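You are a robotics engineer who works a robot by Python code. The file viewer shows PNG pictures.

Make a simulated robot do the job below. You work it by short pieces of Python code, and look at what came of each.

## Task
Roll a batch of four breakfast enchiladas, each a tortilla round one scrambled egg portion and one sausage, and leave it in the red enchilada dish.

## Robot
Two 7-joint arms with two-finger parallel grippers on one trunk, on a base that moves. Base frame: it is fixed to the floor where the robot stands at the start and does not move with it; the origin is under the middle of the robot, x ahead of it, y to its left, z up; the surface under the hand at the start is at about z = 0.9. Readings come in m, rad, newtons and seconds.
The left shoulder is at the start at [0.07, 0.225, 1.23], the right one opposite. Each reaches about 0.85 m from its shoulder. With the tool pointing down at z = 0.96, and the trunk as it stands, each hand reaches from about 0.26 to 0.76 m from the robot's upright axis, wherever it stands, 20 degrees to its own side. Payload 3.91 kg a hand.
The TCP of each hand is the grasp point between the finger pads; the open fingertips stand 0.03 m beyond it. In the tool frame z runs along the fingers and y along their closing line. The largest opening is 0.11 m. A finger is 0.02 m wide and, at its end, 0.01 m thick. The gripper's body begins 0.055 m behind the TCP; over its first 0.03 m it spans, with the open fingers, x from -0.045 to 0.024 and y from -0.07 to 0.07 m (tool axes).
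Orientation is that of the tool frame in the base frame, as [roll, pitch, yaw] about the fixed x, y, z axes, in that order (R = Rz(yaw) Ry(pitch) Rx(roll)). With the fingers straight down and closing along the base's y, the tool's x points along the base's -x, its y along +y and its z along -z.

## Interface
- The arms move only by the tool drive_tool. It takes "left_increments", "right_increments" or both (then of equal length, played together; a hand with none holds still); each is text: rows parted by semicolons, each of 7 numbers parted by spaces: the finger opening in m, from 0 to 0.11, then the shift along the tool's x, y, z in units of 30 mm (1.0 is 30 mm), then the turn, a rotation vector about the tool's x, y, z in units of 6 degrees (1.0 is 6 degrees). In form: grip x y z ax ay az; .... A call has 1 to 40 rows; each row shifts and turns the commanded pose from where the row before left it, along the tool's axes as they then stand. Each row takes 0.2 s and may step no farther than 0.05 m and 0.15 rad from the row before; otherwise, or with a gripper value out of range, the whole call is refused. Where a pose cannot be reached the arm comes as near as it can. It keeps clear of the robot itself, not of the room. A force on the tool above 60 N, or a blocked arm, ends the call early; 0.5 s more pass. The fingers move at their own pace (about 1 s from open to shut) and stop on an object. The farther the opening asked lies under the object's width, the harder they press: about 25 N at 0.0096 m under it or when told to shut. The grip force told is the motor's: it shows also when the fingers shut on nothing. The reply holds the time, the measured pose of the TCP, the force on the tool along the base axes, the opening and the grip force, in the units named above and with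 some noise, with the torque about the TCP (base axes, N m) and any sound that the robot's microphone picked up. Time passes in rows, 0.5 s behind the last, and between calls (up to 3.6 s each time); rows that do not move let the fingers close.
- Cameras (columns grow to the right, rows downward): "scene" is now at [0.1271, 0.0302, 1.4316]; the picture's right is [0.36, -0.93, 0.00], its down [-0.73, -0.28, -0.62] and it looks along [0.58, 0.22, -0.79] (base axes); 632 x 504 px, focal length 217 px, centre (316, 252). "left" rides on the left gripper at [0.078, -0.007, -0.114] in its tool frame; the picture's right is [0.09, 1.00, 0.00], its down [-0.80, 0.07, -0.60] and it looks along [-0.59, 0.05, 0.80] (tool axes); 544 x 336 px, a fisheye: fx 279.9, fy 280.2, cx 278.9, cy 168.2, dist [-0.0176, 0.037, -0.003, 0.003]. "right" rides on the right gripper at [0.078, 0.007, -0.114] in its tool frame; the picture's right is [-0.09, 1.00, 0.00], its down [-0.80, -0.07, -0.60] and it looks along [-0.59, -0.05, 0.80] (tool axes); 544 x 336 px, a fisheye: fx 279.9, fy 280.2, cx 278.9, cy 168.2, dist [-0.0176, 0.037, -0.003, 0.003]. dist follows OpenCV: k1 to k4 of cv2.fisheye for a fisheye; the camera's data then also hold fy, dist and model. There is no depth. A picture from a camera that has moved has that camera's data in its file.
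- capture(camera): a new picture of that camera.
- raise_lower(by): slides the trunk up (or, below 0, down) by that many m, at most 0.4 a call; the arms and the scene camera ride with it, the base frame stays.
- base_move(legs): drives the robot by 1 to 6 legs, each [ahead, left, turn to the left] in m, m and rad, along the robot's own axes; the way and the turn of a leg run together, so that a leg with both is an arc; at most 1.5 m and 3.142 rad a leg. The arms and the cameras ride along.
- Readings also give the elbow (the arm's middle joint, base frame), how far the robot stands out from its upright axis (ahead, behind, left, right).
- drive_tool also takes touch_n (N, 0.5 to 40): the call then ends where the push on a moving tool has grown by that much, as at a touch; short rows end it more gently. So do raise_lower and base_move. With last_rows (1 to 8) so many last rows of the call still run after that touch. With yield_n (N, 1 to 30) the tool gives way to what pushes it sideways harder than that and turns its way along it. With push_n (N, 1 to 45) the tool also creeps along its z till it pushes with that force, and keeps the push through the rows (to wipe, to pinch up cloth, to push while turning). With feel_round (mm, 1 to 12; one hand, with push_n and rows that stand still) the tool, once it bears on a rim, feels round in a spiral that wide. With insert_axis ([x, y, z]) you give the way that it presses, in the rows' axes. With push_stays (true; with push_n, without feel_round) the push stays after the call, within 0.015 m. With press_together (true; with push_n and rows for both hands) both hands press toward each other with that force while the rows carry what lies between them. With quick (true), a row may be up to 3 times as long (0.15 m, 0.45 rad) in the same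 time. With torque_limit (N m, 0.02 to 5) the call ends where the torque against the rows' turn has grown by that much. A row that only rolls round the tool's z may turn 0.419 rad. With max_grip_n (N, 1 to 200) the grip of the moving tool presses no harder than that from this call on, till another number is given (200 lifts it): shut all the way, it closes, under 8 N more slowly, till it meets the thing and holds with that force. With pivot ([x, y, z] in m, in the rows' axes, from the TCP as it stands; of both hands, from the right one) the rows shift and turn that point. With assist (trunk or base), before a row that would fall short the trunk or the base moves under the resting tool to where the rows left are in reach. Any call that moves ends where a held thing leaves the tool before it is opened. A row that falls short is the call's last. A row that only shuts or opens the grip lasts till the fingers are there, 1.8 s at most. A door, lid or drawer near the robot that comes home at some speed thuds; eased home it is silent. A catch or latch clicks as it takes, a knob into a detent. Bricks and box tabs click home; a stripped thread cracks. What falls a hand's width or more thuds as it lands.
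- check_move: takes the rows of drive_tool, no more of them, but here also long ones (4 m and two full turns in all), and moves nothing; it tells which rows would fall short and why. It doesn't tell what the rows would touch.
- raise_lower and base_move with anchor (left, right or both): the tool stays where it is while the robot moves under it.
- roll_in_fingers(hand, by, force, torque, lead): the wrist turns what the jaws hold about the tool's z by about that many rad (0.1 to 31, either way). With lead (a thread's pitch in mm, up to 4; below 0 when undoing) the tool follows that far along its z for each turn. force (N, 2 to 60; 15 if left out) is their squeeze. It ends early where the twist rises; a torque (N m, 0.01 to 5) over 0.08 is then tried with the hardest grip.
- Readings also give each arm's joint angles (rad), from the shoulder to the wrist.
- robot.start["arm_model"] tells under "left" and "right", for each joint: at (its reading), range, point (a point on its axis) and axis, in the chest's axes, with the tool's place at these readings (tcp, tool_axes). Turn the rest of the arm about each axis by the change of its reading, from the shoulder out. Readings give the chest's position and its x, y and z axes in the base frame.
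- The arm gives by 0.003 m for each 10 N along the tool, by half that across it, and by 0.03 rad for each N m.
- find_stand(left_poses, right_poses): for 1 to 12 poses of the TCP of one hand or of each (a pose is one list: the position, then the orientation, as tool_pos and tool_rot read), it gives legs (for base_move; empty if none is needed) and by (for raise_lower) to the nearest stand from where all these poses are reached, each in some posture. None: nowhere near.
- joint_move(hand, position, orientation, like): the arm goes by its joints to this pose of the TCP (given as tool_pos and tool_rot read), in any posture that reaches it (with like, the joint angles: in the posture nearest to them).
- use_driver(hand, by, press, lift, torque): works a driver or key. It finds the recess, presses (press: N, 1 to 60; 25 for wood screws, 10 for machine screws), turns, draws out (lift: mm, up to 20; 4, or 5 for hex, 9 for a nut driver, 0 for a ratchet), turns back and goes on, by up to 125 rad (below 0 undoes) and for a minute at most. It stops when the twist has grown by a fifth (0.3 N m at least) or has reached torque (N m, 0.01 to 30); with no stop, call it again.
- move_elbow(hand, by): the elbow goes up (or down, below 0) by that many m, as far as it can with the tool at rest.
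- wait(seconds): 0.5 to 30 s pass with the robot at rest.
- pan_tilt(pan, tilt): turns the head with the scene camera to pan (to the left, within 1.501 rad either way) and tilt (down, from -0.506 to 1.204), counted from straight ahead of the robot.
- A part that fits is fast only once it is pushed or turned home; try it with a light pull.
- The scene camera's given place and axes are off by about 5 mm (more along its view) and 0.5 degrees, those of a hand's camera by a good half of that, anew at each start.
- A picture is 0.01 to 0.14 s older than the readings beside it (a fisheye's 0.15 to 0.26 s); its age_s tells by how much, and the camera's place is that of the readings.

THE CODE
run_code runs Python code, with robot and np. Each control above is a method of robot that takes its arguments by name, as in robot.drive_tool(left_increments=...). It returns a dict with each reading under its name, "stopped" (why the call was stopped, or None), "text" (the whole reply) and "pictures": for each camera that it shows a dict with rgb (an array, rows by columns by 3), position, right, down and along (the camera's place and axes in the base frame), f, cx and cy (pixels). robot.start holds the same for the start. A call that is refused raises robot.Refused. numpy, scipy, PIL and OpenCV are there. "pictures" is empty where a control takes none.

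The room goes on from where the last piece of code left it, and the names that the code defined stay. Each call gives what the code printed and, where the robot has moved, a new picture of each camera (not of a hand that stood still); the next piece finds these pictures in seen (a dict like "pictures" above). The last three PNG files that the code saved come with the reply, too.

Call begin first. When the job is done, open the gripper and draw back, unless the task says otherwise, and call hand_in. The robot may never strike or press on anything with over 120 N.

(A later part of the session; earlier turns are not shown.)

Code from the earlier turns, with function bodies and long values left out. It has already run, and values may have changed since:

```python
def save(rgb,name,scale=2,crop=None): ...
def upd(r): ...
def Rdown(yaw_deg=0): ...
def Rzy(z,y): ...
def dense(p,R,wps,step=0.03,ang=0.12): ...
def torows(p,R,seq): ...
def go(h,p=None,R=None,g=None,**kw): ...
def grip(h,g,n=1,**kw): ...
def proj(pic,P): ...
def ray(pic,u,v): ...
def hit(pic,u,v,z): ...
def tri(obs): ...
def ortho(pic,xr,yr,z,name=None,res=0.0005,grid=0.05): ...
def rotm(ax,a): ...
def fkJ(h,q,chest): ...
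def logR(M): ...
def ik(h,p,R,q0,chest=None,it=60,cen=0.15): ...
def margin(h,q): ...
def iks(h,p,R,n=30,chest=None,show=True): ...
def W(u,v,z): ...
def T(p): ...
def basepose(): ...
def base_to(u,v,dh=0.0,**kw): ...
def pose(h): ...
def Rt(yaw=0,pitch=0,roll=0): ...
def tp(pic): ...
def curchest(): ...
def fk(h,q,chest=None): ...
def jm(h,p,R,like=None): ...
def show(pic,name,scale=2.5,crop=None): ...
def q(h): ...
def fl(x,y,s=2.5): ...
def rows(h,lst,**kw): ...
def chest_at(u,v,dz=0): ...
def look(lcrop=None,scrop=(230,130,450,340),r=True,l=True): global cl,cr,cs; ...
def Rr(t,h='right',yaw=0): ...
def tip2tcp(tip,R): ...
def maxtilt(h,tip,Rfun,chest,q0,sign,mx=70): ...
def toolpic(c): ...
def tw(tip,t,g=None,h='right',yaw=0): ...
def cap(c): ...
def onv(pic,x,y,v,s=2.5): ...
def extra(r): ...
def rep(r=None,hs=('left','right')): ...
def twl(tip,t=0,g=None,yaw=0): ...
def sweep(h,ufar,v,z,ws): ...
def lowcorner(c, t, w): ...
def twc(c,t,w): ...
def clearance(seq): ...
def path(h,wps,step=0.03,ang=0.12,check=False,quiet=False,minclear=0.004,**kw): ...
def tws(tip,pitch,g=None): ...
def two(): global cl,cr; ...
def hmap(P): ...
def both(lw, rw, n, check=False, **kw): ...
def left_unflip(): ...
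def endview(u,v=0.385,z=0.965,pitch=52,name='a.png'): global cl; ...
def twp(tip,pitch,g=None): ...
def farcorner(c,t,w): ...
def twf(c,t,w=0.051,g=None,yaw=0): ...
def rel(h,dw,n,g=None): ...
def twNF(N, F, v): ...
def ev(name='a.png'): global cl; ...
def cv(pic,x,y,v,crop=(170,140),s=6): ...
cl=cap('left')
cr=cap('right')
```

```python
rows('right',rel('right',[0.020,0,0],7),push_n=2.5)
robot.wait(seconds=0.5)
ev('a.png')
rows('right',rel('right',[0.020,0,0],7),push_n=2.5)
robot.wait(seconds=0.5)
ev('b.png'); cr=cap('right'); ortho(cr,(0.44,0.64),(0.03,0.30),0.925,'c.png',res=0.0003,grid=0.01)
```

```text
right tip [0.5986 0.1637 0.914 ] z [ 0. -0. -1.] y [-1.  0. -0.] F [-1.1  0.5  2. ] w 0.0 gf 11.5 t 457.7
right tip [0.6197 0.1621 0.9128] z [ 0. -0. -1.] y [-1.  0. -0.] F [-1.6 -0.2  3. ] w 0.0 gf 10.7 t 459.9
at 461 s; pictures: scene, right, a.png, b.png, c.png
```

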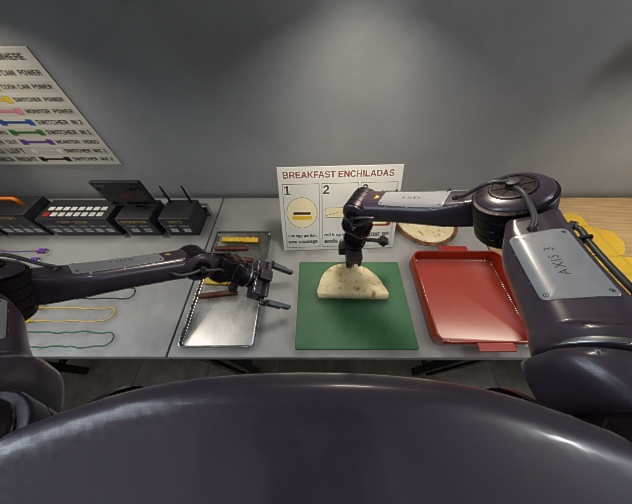

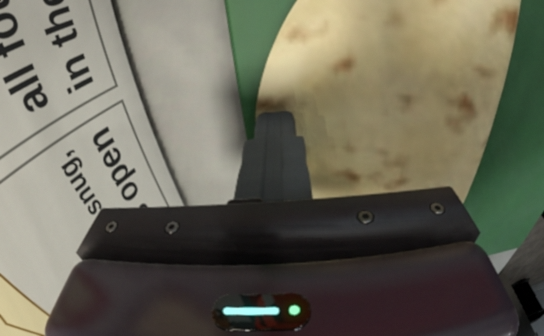

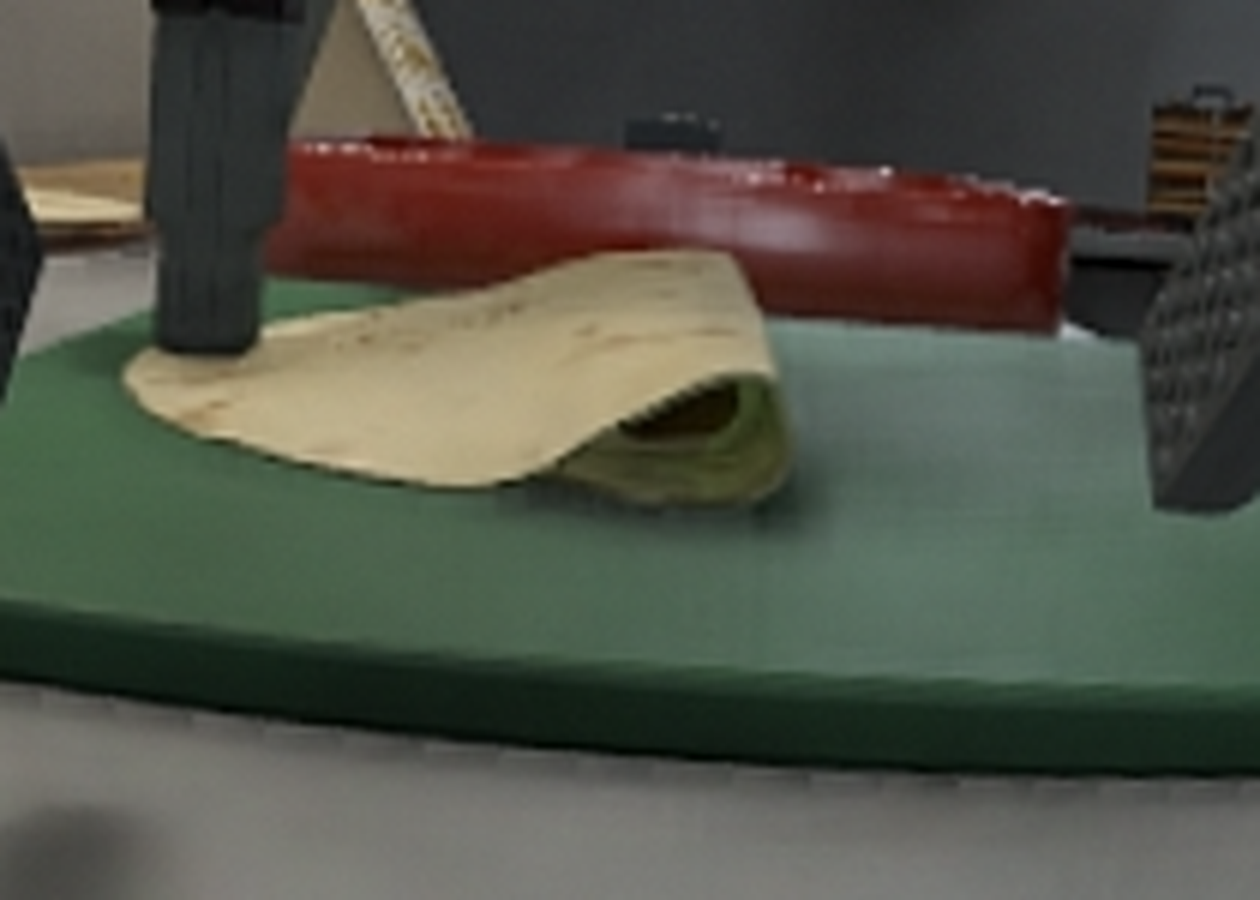

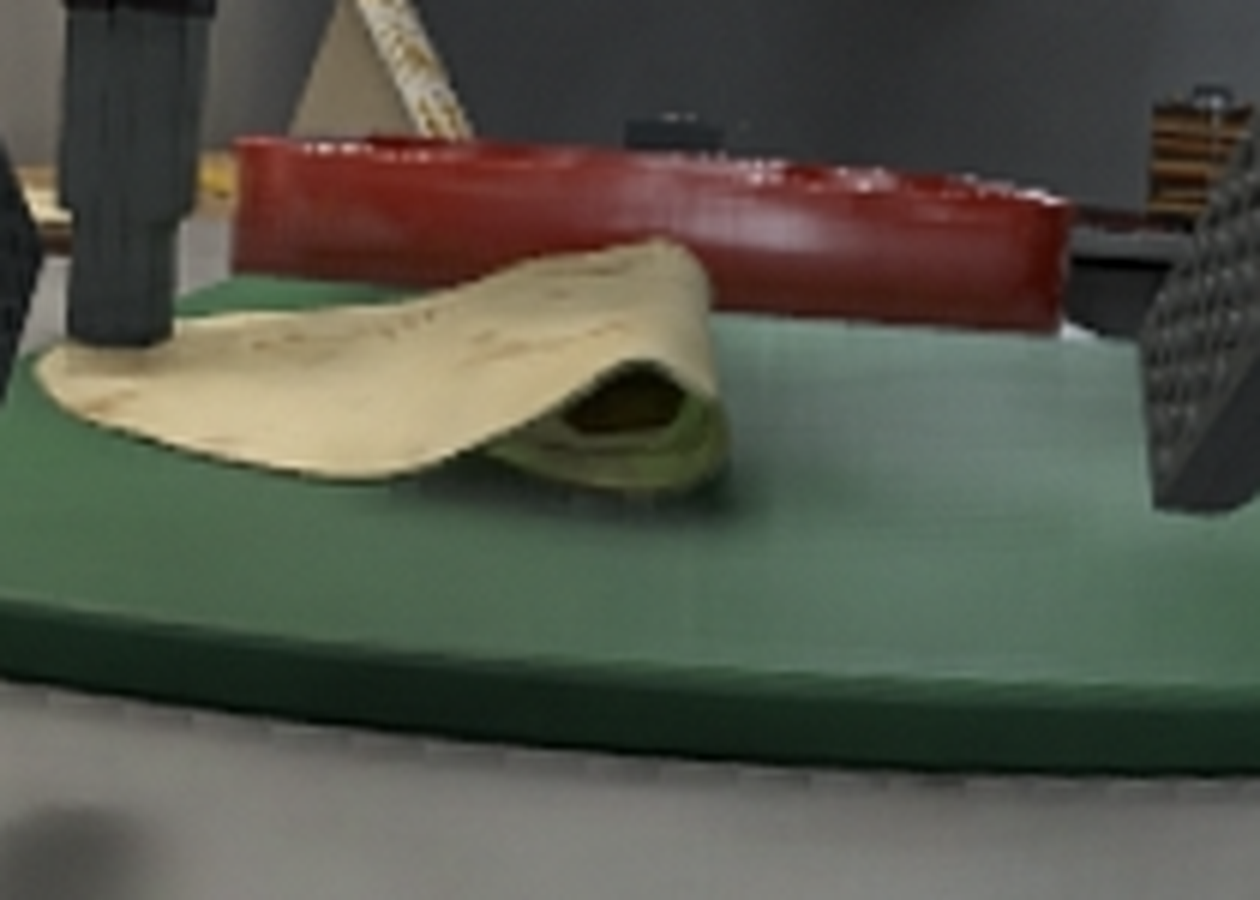

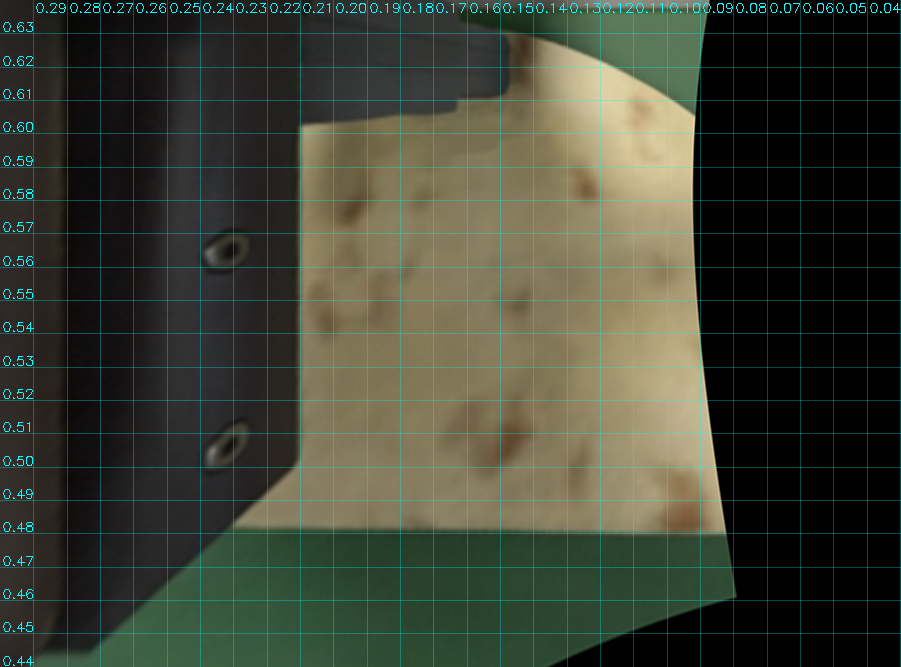

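```python
p,R=pose('right')
path('right',[(p+[0,0,0.02],R,0.0),tw([0.53,0.163,0.975],0,0.085)],step=0.02,max_grip_n=20)
robot.wait(seconds=0.7)
ev('b.png'); cr=cap('right'); ortho(cr,(0.44,0.64),(0.03,0.30),0.925,'c.png',res=0.0003,grid=0.01)
for x,y in ((690,400),(560,420),(730,440)): print(cv(cl,x,y,0.238))
```

```text
right tip [0.5304 0.163  0.9753] z [-0.  0. -1.] y [-1. -0.  0.] F [-0.4 -0.2  0.1] w 0.0853 gf 0.1 t 462.4
[0.4958 0.238  0.9255]
[0.5178 0.238  0.9203]
[0.4884 0.238  0.919 ]
at 463 s; pictures: scene, right, b.png, c.png
```

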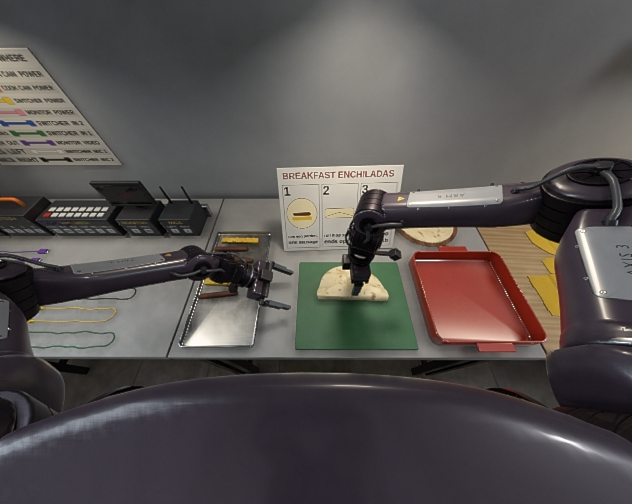

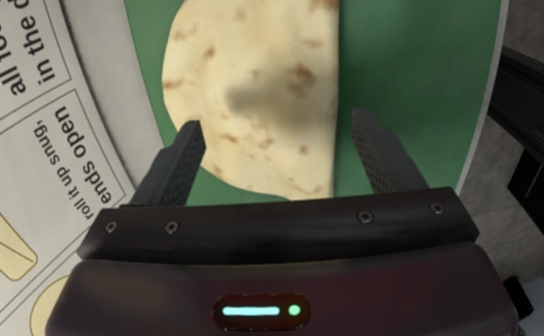

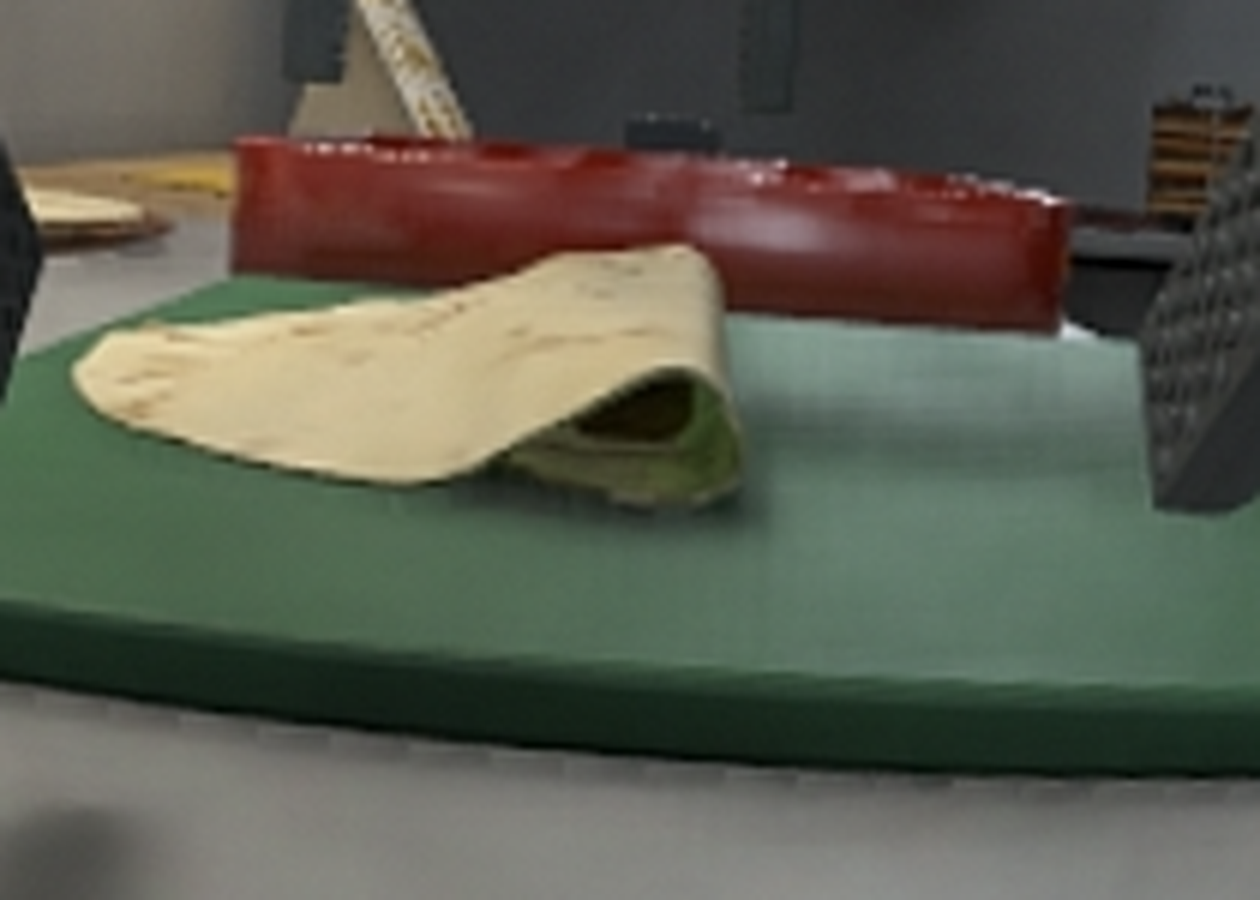

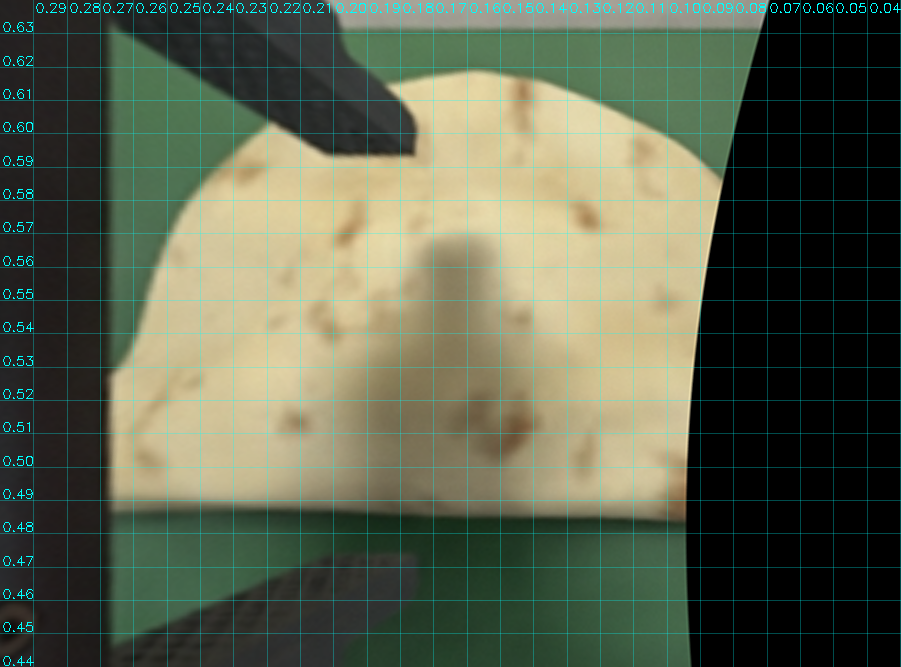

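```python
path('right',[tw([0.53,0.163,1.02],0,0.11),tw([0.50,-0.15,1.10],0,0.11)],step=0.04)
robot.wait(seconds=0.7)
d1=cap('right'); show(d1,'a.png',2.5); ortho(d1,(0.30,0.72),(-0.42,0.0),0.957,'b.png',res=0.0005,grid=0.02)
path('right',[tw([0.50,-0.205,1.0],0,0.05),tw([0.50,-0.205,0.925],0,0.05)],step=0.03)
rows('right',rel('right',[0,0,-0.027],18),touch_n=2)
r=upd(robot.wait(seconds=0.5)); rep(r,('right',))
path('right',[tw([0.50,-0.205,1.0],0,0.11)],step=0.03)
ortho(d1,(0.30,0.72),(-0.42,0.0),0.906,'c.png',res=0.0005,grid=0.02);
```

```text
right tip [ 0.5019 -0.1506  1.1009] z [-0.  0. -1.] y [-1. -0.  0.] F [0.2 0.3 1.3] w 0.1102 gf 0.0 t 466.3
right tip [ 0.5007 -0.2047  0.9235] z [ 0. -0. -1.] y [-1.  0. -0.] F [-0.5 -0.2 -0.1] w 0.0495 gf 0.0 t 469.6
right tip [ 0.5013 -0.2034  0.9052] z [ 0. -0. -1.] y [-1.  0. -0.] F [-0.4  0.4 -0.4] w 0.0495 gf 0.1 t 473.1
   >> stopped in row 15 (right hand): the force on the tool changed by as much as was asked; the commanded pose now lies on the row's line, as far along as the tool got
right tip [ 0.5013 -0.2033  0.9053] z [ 0. -0. -1.] y [-1.  0. -0.] F [ 0.3 -0.4 -0.1] w 0.0495 gf 0.2 t 473.6
right tip [ 0.4985 -0.2064  0.9993] z [ 0.  0. -1.] y [-1.  0. -0.] F [ 1.3  0.4 -0.1] w 0.1097 gf 0.0 t 474.9
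at 475 s; pictures: scene, right, a.png, b.png, c.png
```

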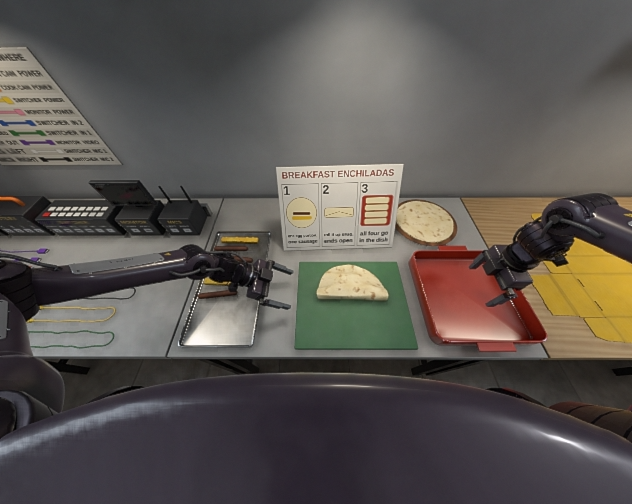

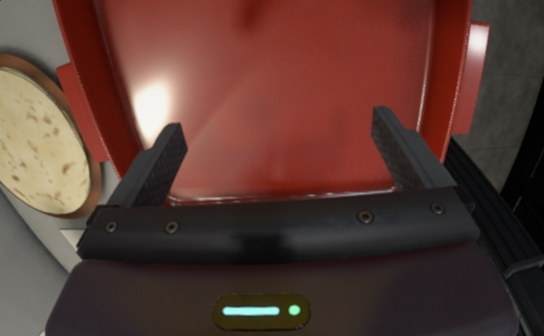

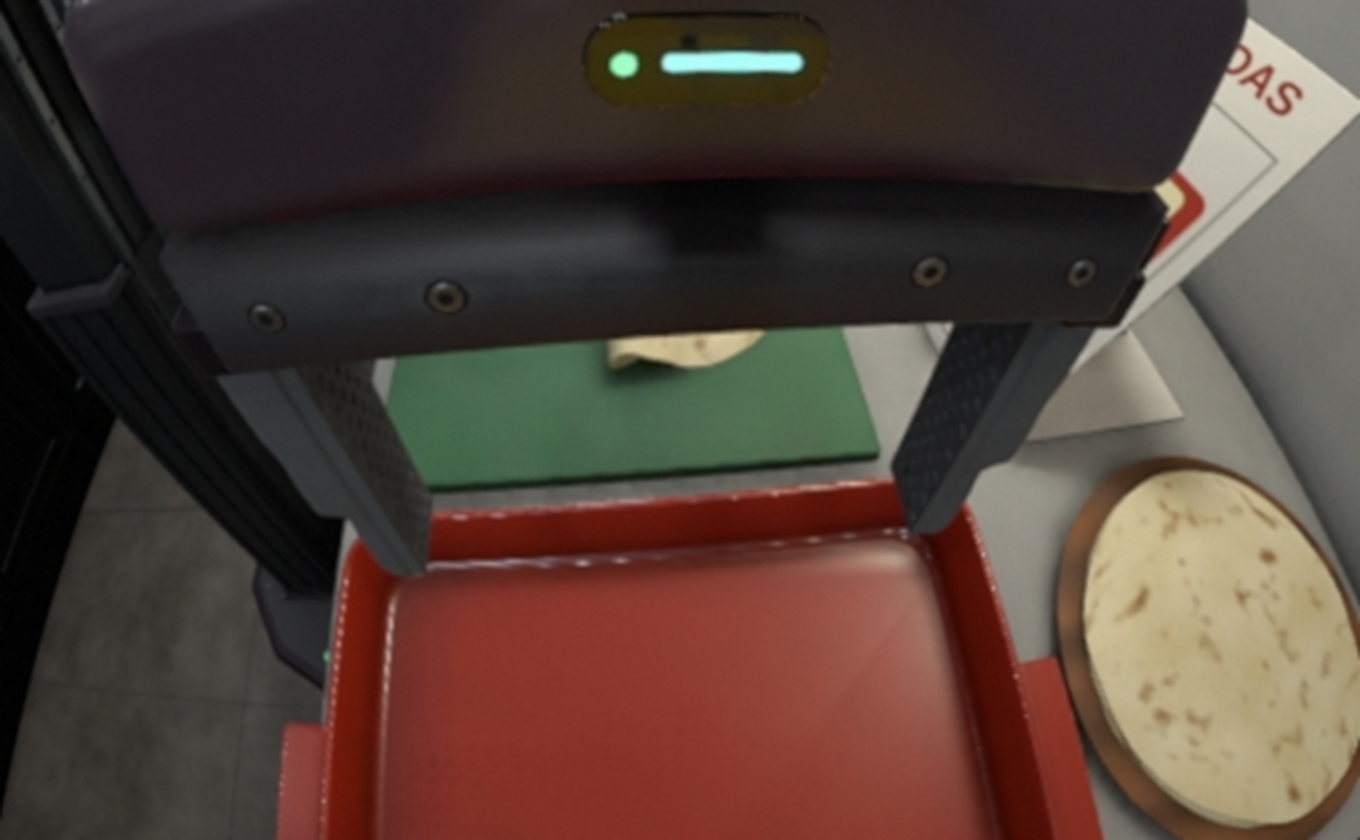

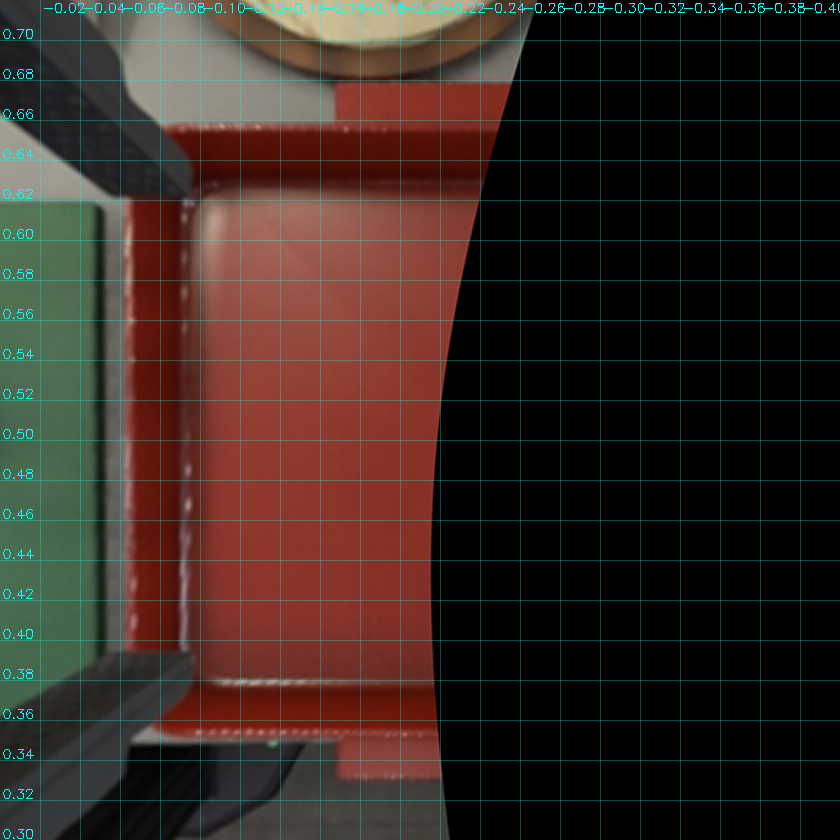

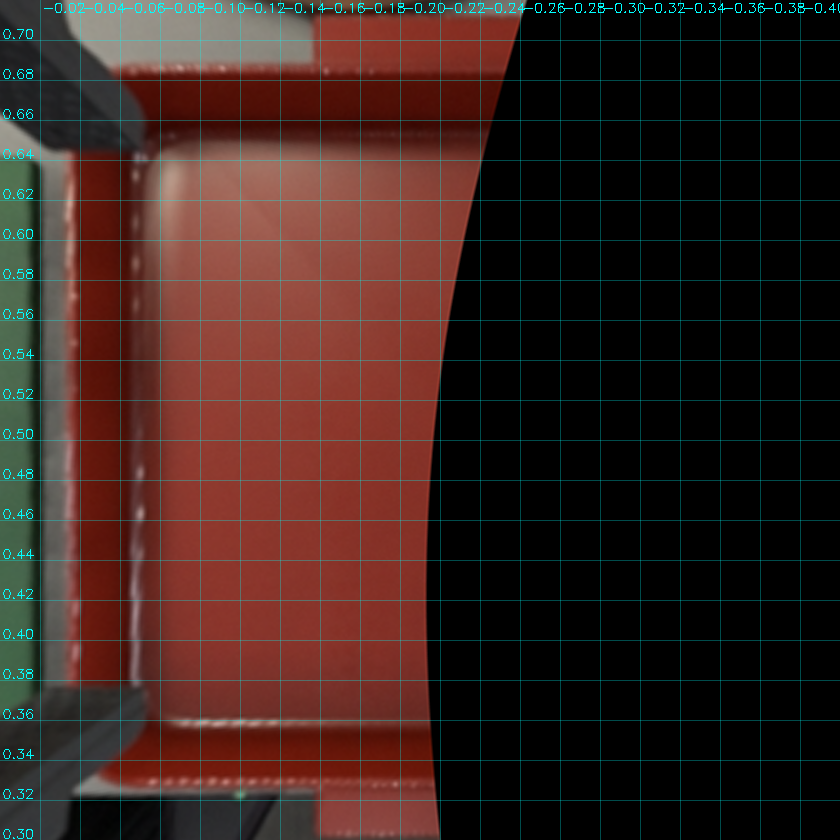

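```python
ZD=0.905
def twn(un,v,z,w,t=0): return tw([un+w/2,v,z],t,w)
path('right',[tw([0.51,-0.1,1.02],0,0.08),twn(0.482,0.163,1.0,0.078),twn(0.482,0.163,0.945,0.078)],step=0.04,max_grip_n=20)
path('right',[twn(0.482,0.163,0.918,0.078)],step=0.006)
ev('a.png')
path('right',[twn(0.483,0.163,0.918,0.072),twn(0.484,0.163,0.918,0.066),twn(0.485,0.163,0.918,0.061),twn(0.486,0.163,0.918,0.057)],step=0.01)
grip('right',0.03,1,max_grip_n=4)
ev('b.png')
path('right',[tw([0.514,0.163,1.0],0,0.03)],step=0.012)
endview(0.52,0.40,0.975,52,'x.png'); show(cl,'c.png',6,(170,110,380,260))
```

```text
right tip [0.5207 0.1628 0.9446] z [-0. -0. -1.] y [-1. -0.  0.] F [-0.5 -0.1  0.1] w 0.078 gf 0.1 t 478.4
right tip [0.5202 0.1634 0.9184] z [-0. -0. -1.] y [-1. -0.  0.] F [-0.3 -0.4  0.1] w 0.078 gf 0.0 t 479.7
right tip [0.5141 0.1618 0.9161] z [ 0. -0. -1.] y [-1.  0. -0.] F [0.2 0.5 1.5] w 0.0574 gf 0.6 t 481.0
right tip [0.5143 0.162  0.9163] z [ 0.   -0.01 -1.  ] y [-1.  0. -0.] F [0.6 0.  0.9] w 0.0521 gf 3.2 t 481.8
right tip [0.5142 0.1624 1.0009] z [-0.  0. -1.] y [-1. -0.  0.] F [ 0.2 -0.4 -0.8] w 0.0514 gf 3.3 t 484.3
left tip [0.5203 0.3776 0.9571] z [-0.   -0.79 -0.62] y [ 1. -0. -0.] F [ 0.2  0.8 -0.3] w 0.1097 gf 0.1 t 485.0
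at 486 s; pictures: scene, right, left, b.png, x.png, c.png
```

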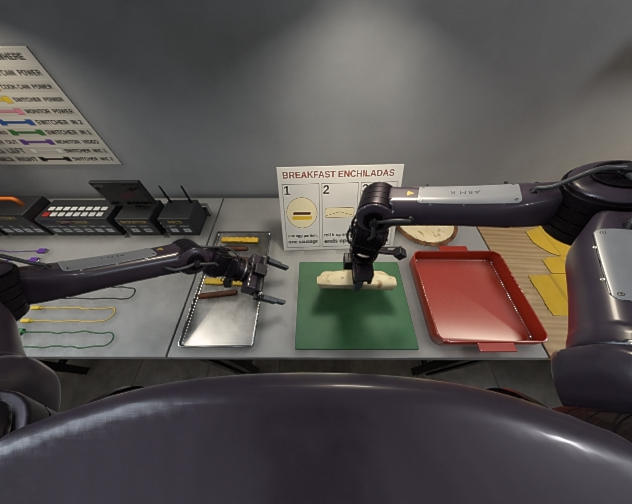

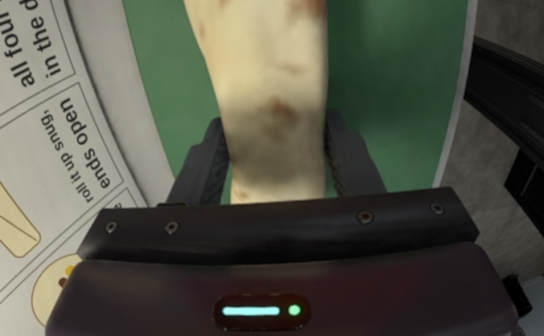

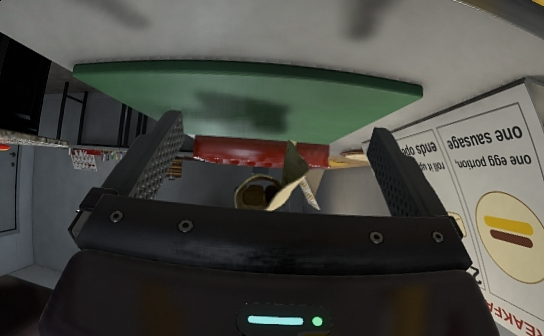

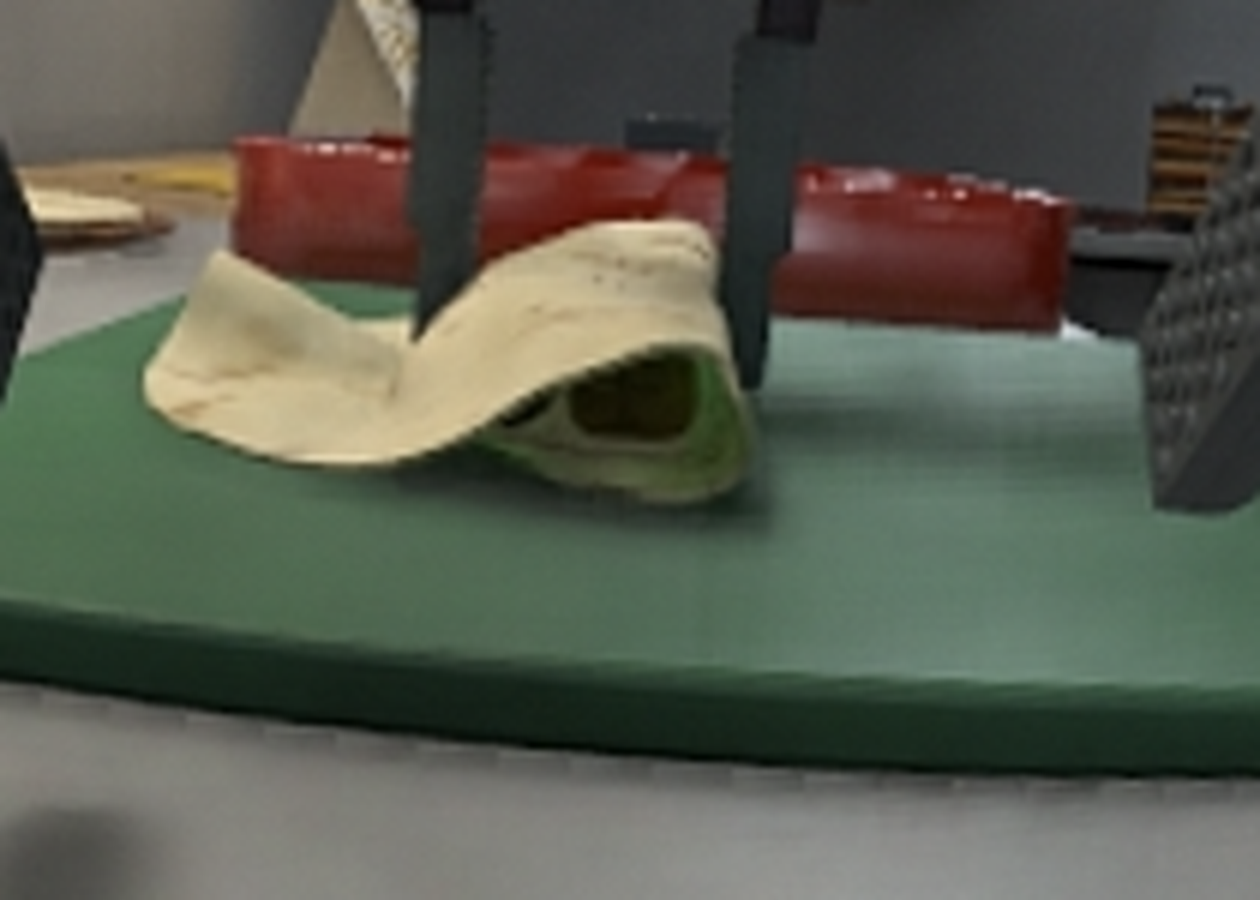

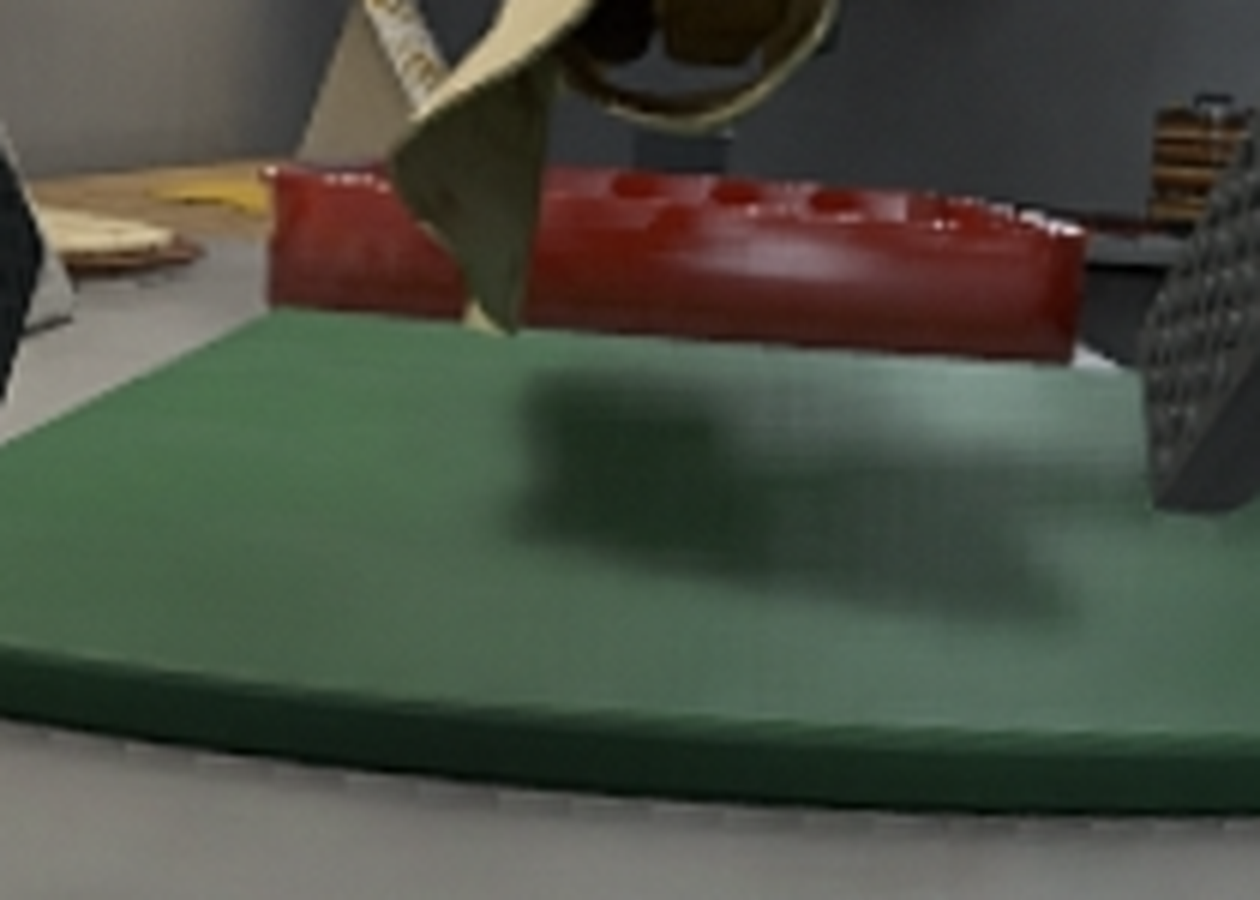

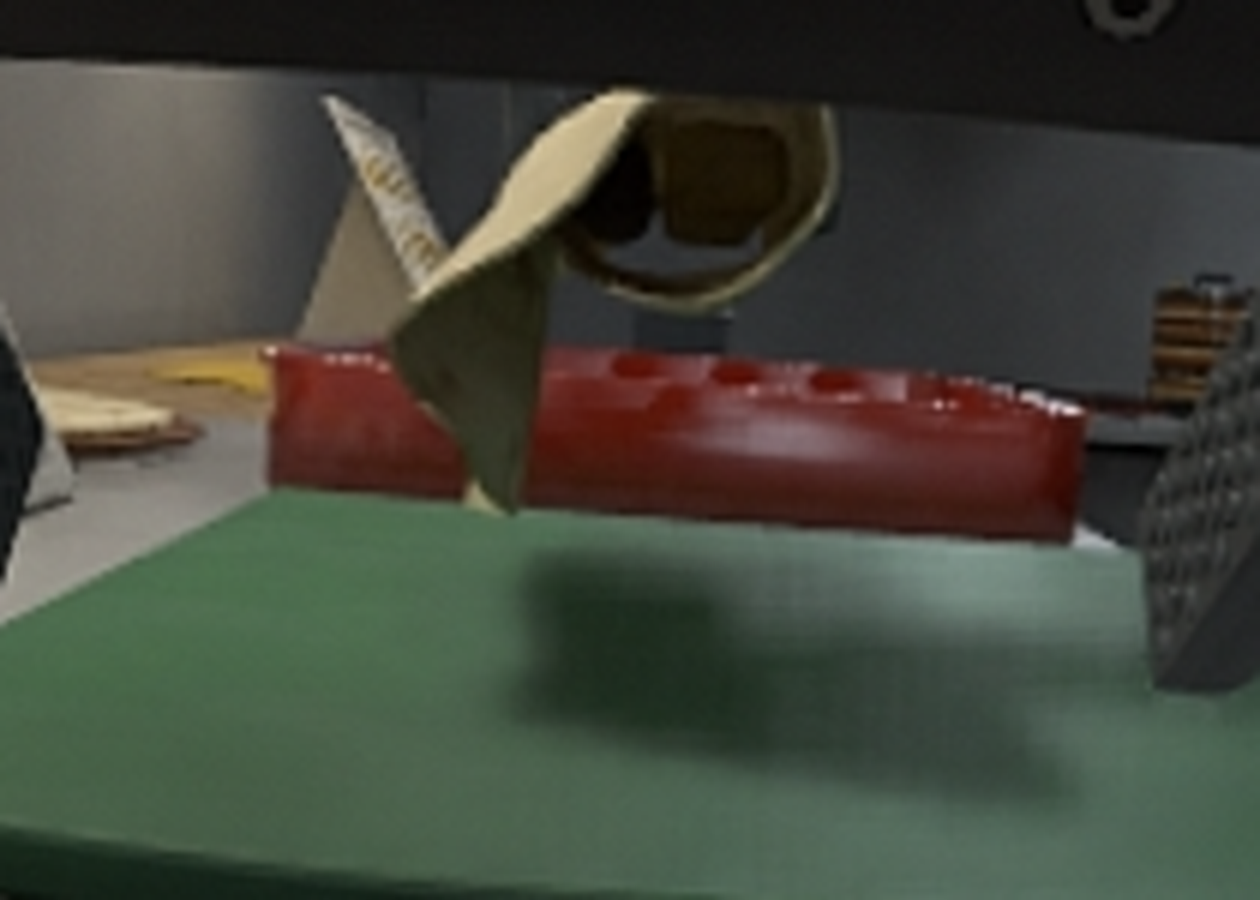

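```python
g=0.03
path('right',[twf([0.47,0.163,1.0],20,g=g),twf([0.465,0.163,0.985],25,g=g)],step=0.02)
path('right',[twf([0.478,0.163,0.968],25,g=g),twf([0.498,0.163,0.952],25,g=g)],step=0.007)
robot.wait(seconds=0.4); cl=cap('left'); show(cl,'a.png',6,(190,120,400,270))
path('right',[twf([0.52,0.163,0.938],22,g=g),twf([0.538,0.163,0.929],16,g=g)],step=0.007)
robot.wait(seconds=0.4); cl=cap('left'); show(cl,'b.png',6,(190,120,400,270))
path('right',[twf([0.555,0.163,0.923],8,g=g),twf([0.57,0.163,0.921],0,g=g)],step=0.007)
robot.wait(seconds=0.4); cl=cap('left'); show(cl,'c.png',6,(170,130,380,280))
```

```text
right tip [0.4417 0.164  0.9965] z [-0.42  0.   -0.91] y [-0.91  0.    0.42] F [ 0.6 -0.9 -1.7] w 0.0514 gf 4.2 t 487.2
right tip [0.4751 0.163  0.9622] z [-0.43 -0.   -0.9 ] y [-0.9  -0.    0.43] F [ 0.3 -0.3 -1.7] w 0.0514 gf 4.0 t 489.5
Traceback (most recent call last):
  File "code97", line 5, in <module>
    robot.wait(seconds=0.4); cl=cap('left'); show(cl,'a.png',6,(190,120,400,270))
    ~~~~~~~~~~^^^^^^^^^^^^^
Refused: 0.4 is not a number from 0.5 to 30
at 490 s; pictures: scene, right
```

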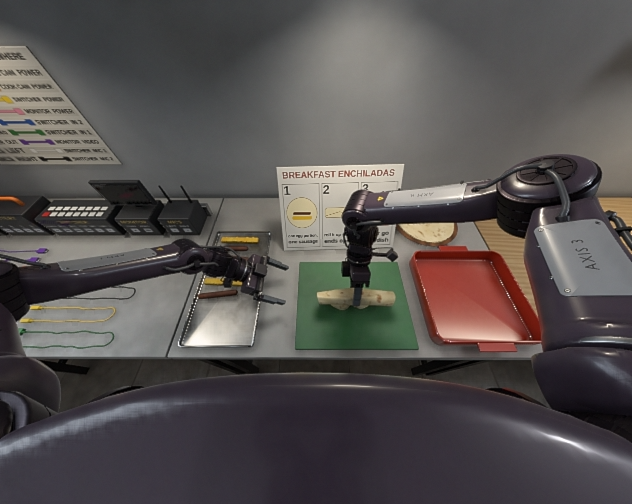

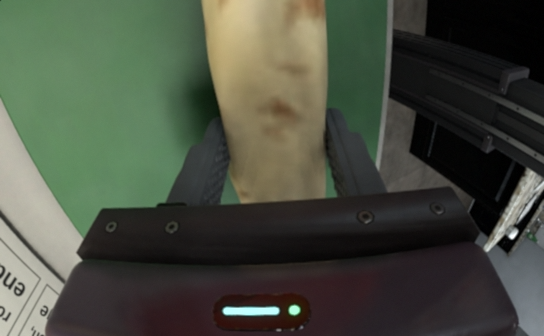

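```python
cl=cap('left'); show(cl,'a.png',6,(190,120,400,270))
path('right',[twf([0.52,0.163,0.938],22,g=g),twf([0.538,0.163,0.929],16,g=g)],step=0.007)
robot.wait(seconds=0.5); cl=cap('left'); show(cl,'b.png',6,(190,120,400,270))
path('right',[twf([0.555,0.163,0.923],8,g=g),twf([0.57,0.163,0.921],0,g=g)],step=0.007)
robot.wait(seconds=0.5); cl=cap('left'); show(cl,'c.png',6,(170,130,380,280))
```

```text
right tip [0.5145 0.1628 0.9359] z [-0.27  0.   -0.96] y [-0.96 -0.    0.27] F [ 0.  -0.4 -1.2] w 0.0514 gf 4.6 t 491.5
right tip [0.5429 0.1629 0.9207] z [-0. -0. -1.] y [-1. -0.  0.] F [-1.  -0.4  0.2] w 0.0514 gf 4.1 t 493.6
at 494 s; pictures: scene, right, a.png, b.png, c.png
```

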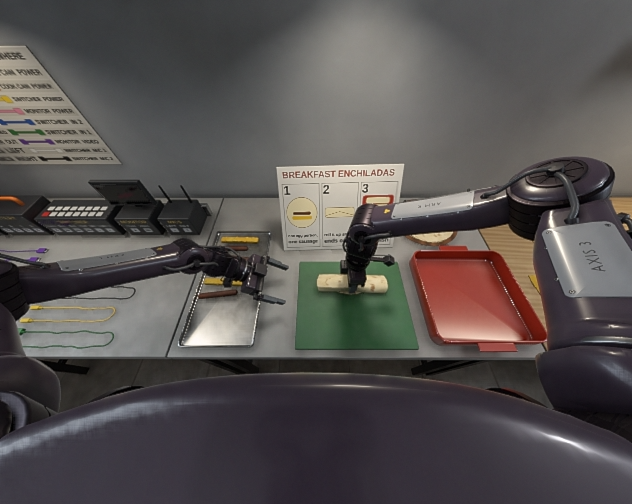

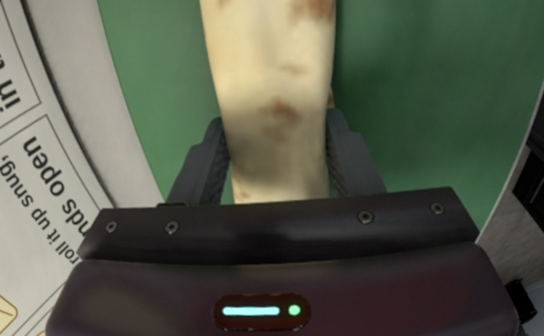

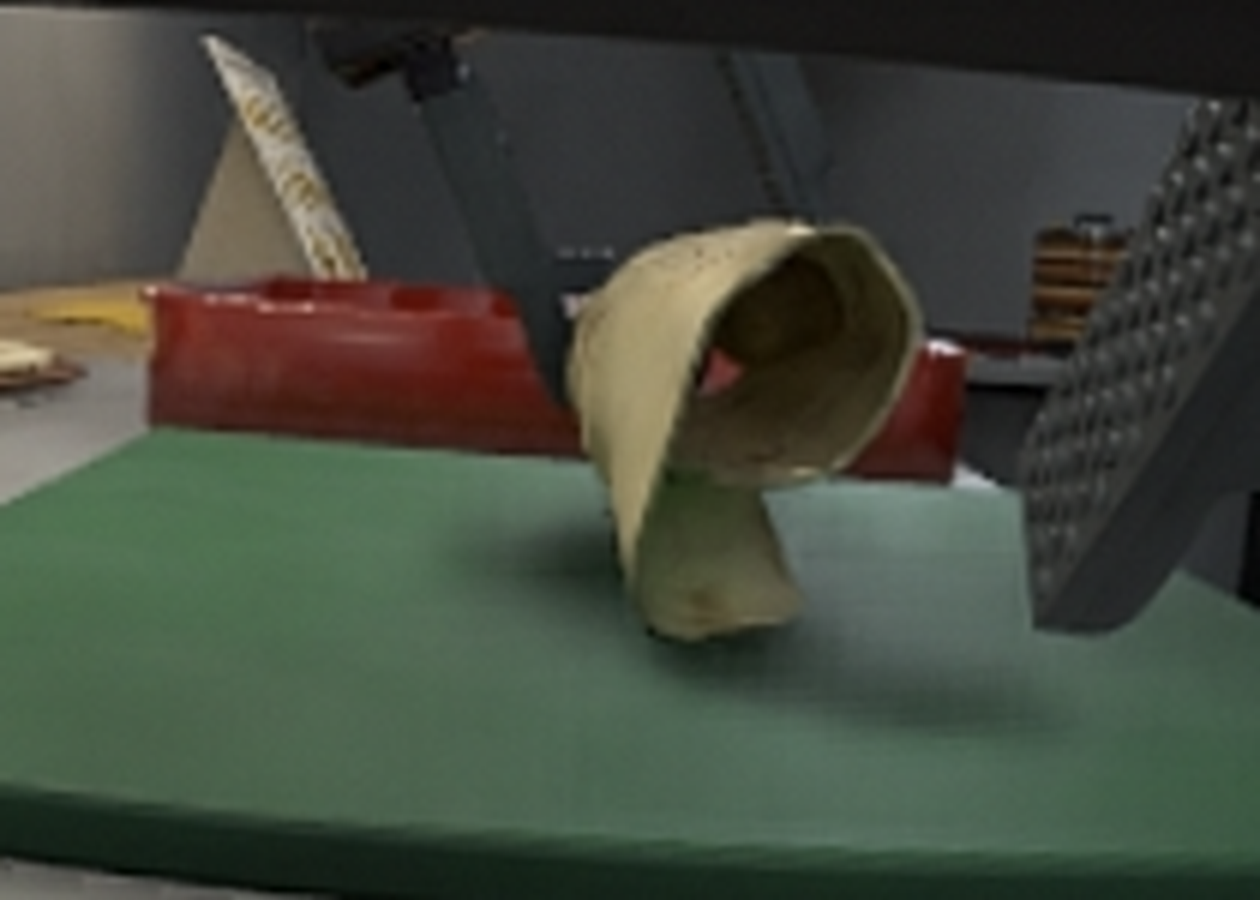

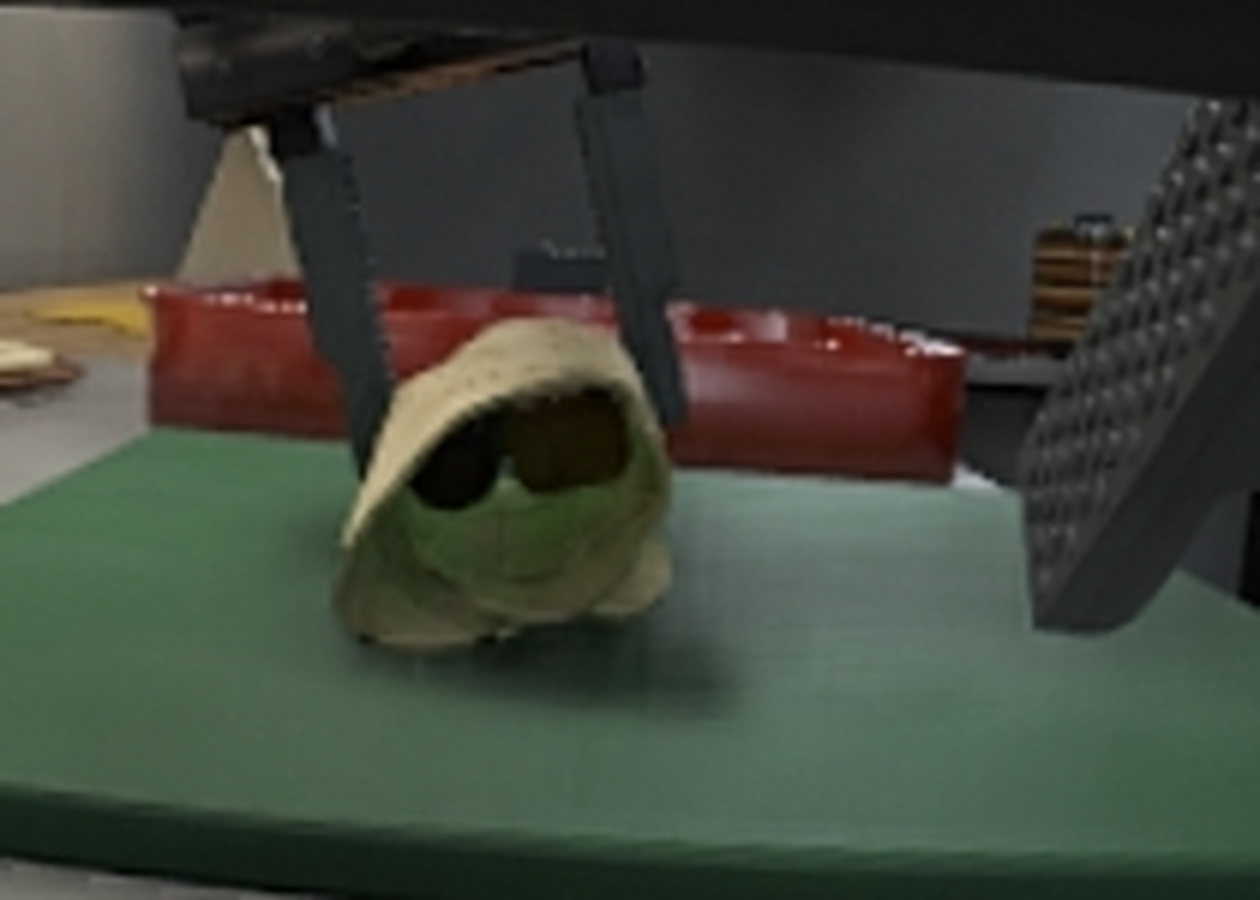

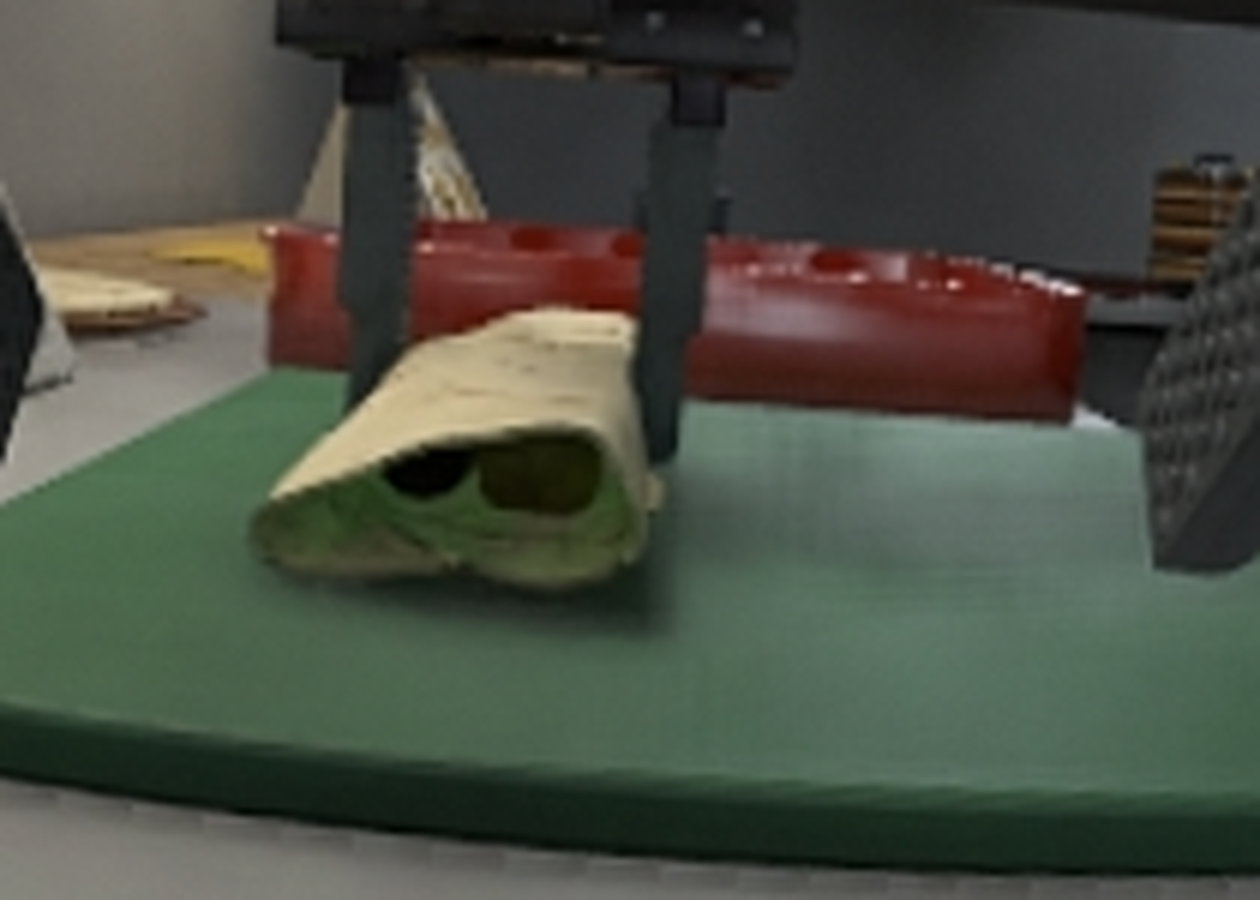

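```python
VD=-0.198
path('right',[twf([0.555,0.163,0.935],5,g=g),twf([0.53,0.163,0.97],10,g=g),twf([0.52,0.163,1.05],12,g=g)],step=0.015)
path('right',[twf([0.52,VD,1.05],15,g=g),twf([0.525,VD,0.995],22,g=g)],step=0.025)
path('left',[([0.53,0.38,1.06],Rt(-90,35),0.11),([0.56,0.09,1.06],Rt(-90,25),0.11)],step=0.04)
robot.wait(seconds=0.5)
cl=cap('left'); show(cl,'a.png',2.5); cr=cap('right'); show(cr,'b.png',2.5)
```

```text
right tip [0.4958 0.164  1.0558] z [-0.21 -0.   -0.98] y [-0.98  0.01  0.21] F [ 0.2  0.3 -1.2] w 0.0514 gf 3.8 t 496.8
right tip [ 0.5025 -0.1963  1.0021] z [-0.37  0.01 -0.93] y [-0.93 -0.    0.37] F [ 0.3 -0.1 -2.3] w 0.0514 gf 4.4 t 501.8
left tip [0.5602 0.0783 1.0345] z [ 0.   -0.43 -0.9 ] y [1. 0. 0.] F [-0.5  0.3  0. ] w 0.1097 gf 0.0 t 505.6
at 507 s; pictures: scene, right, left, a.png, b.png
```

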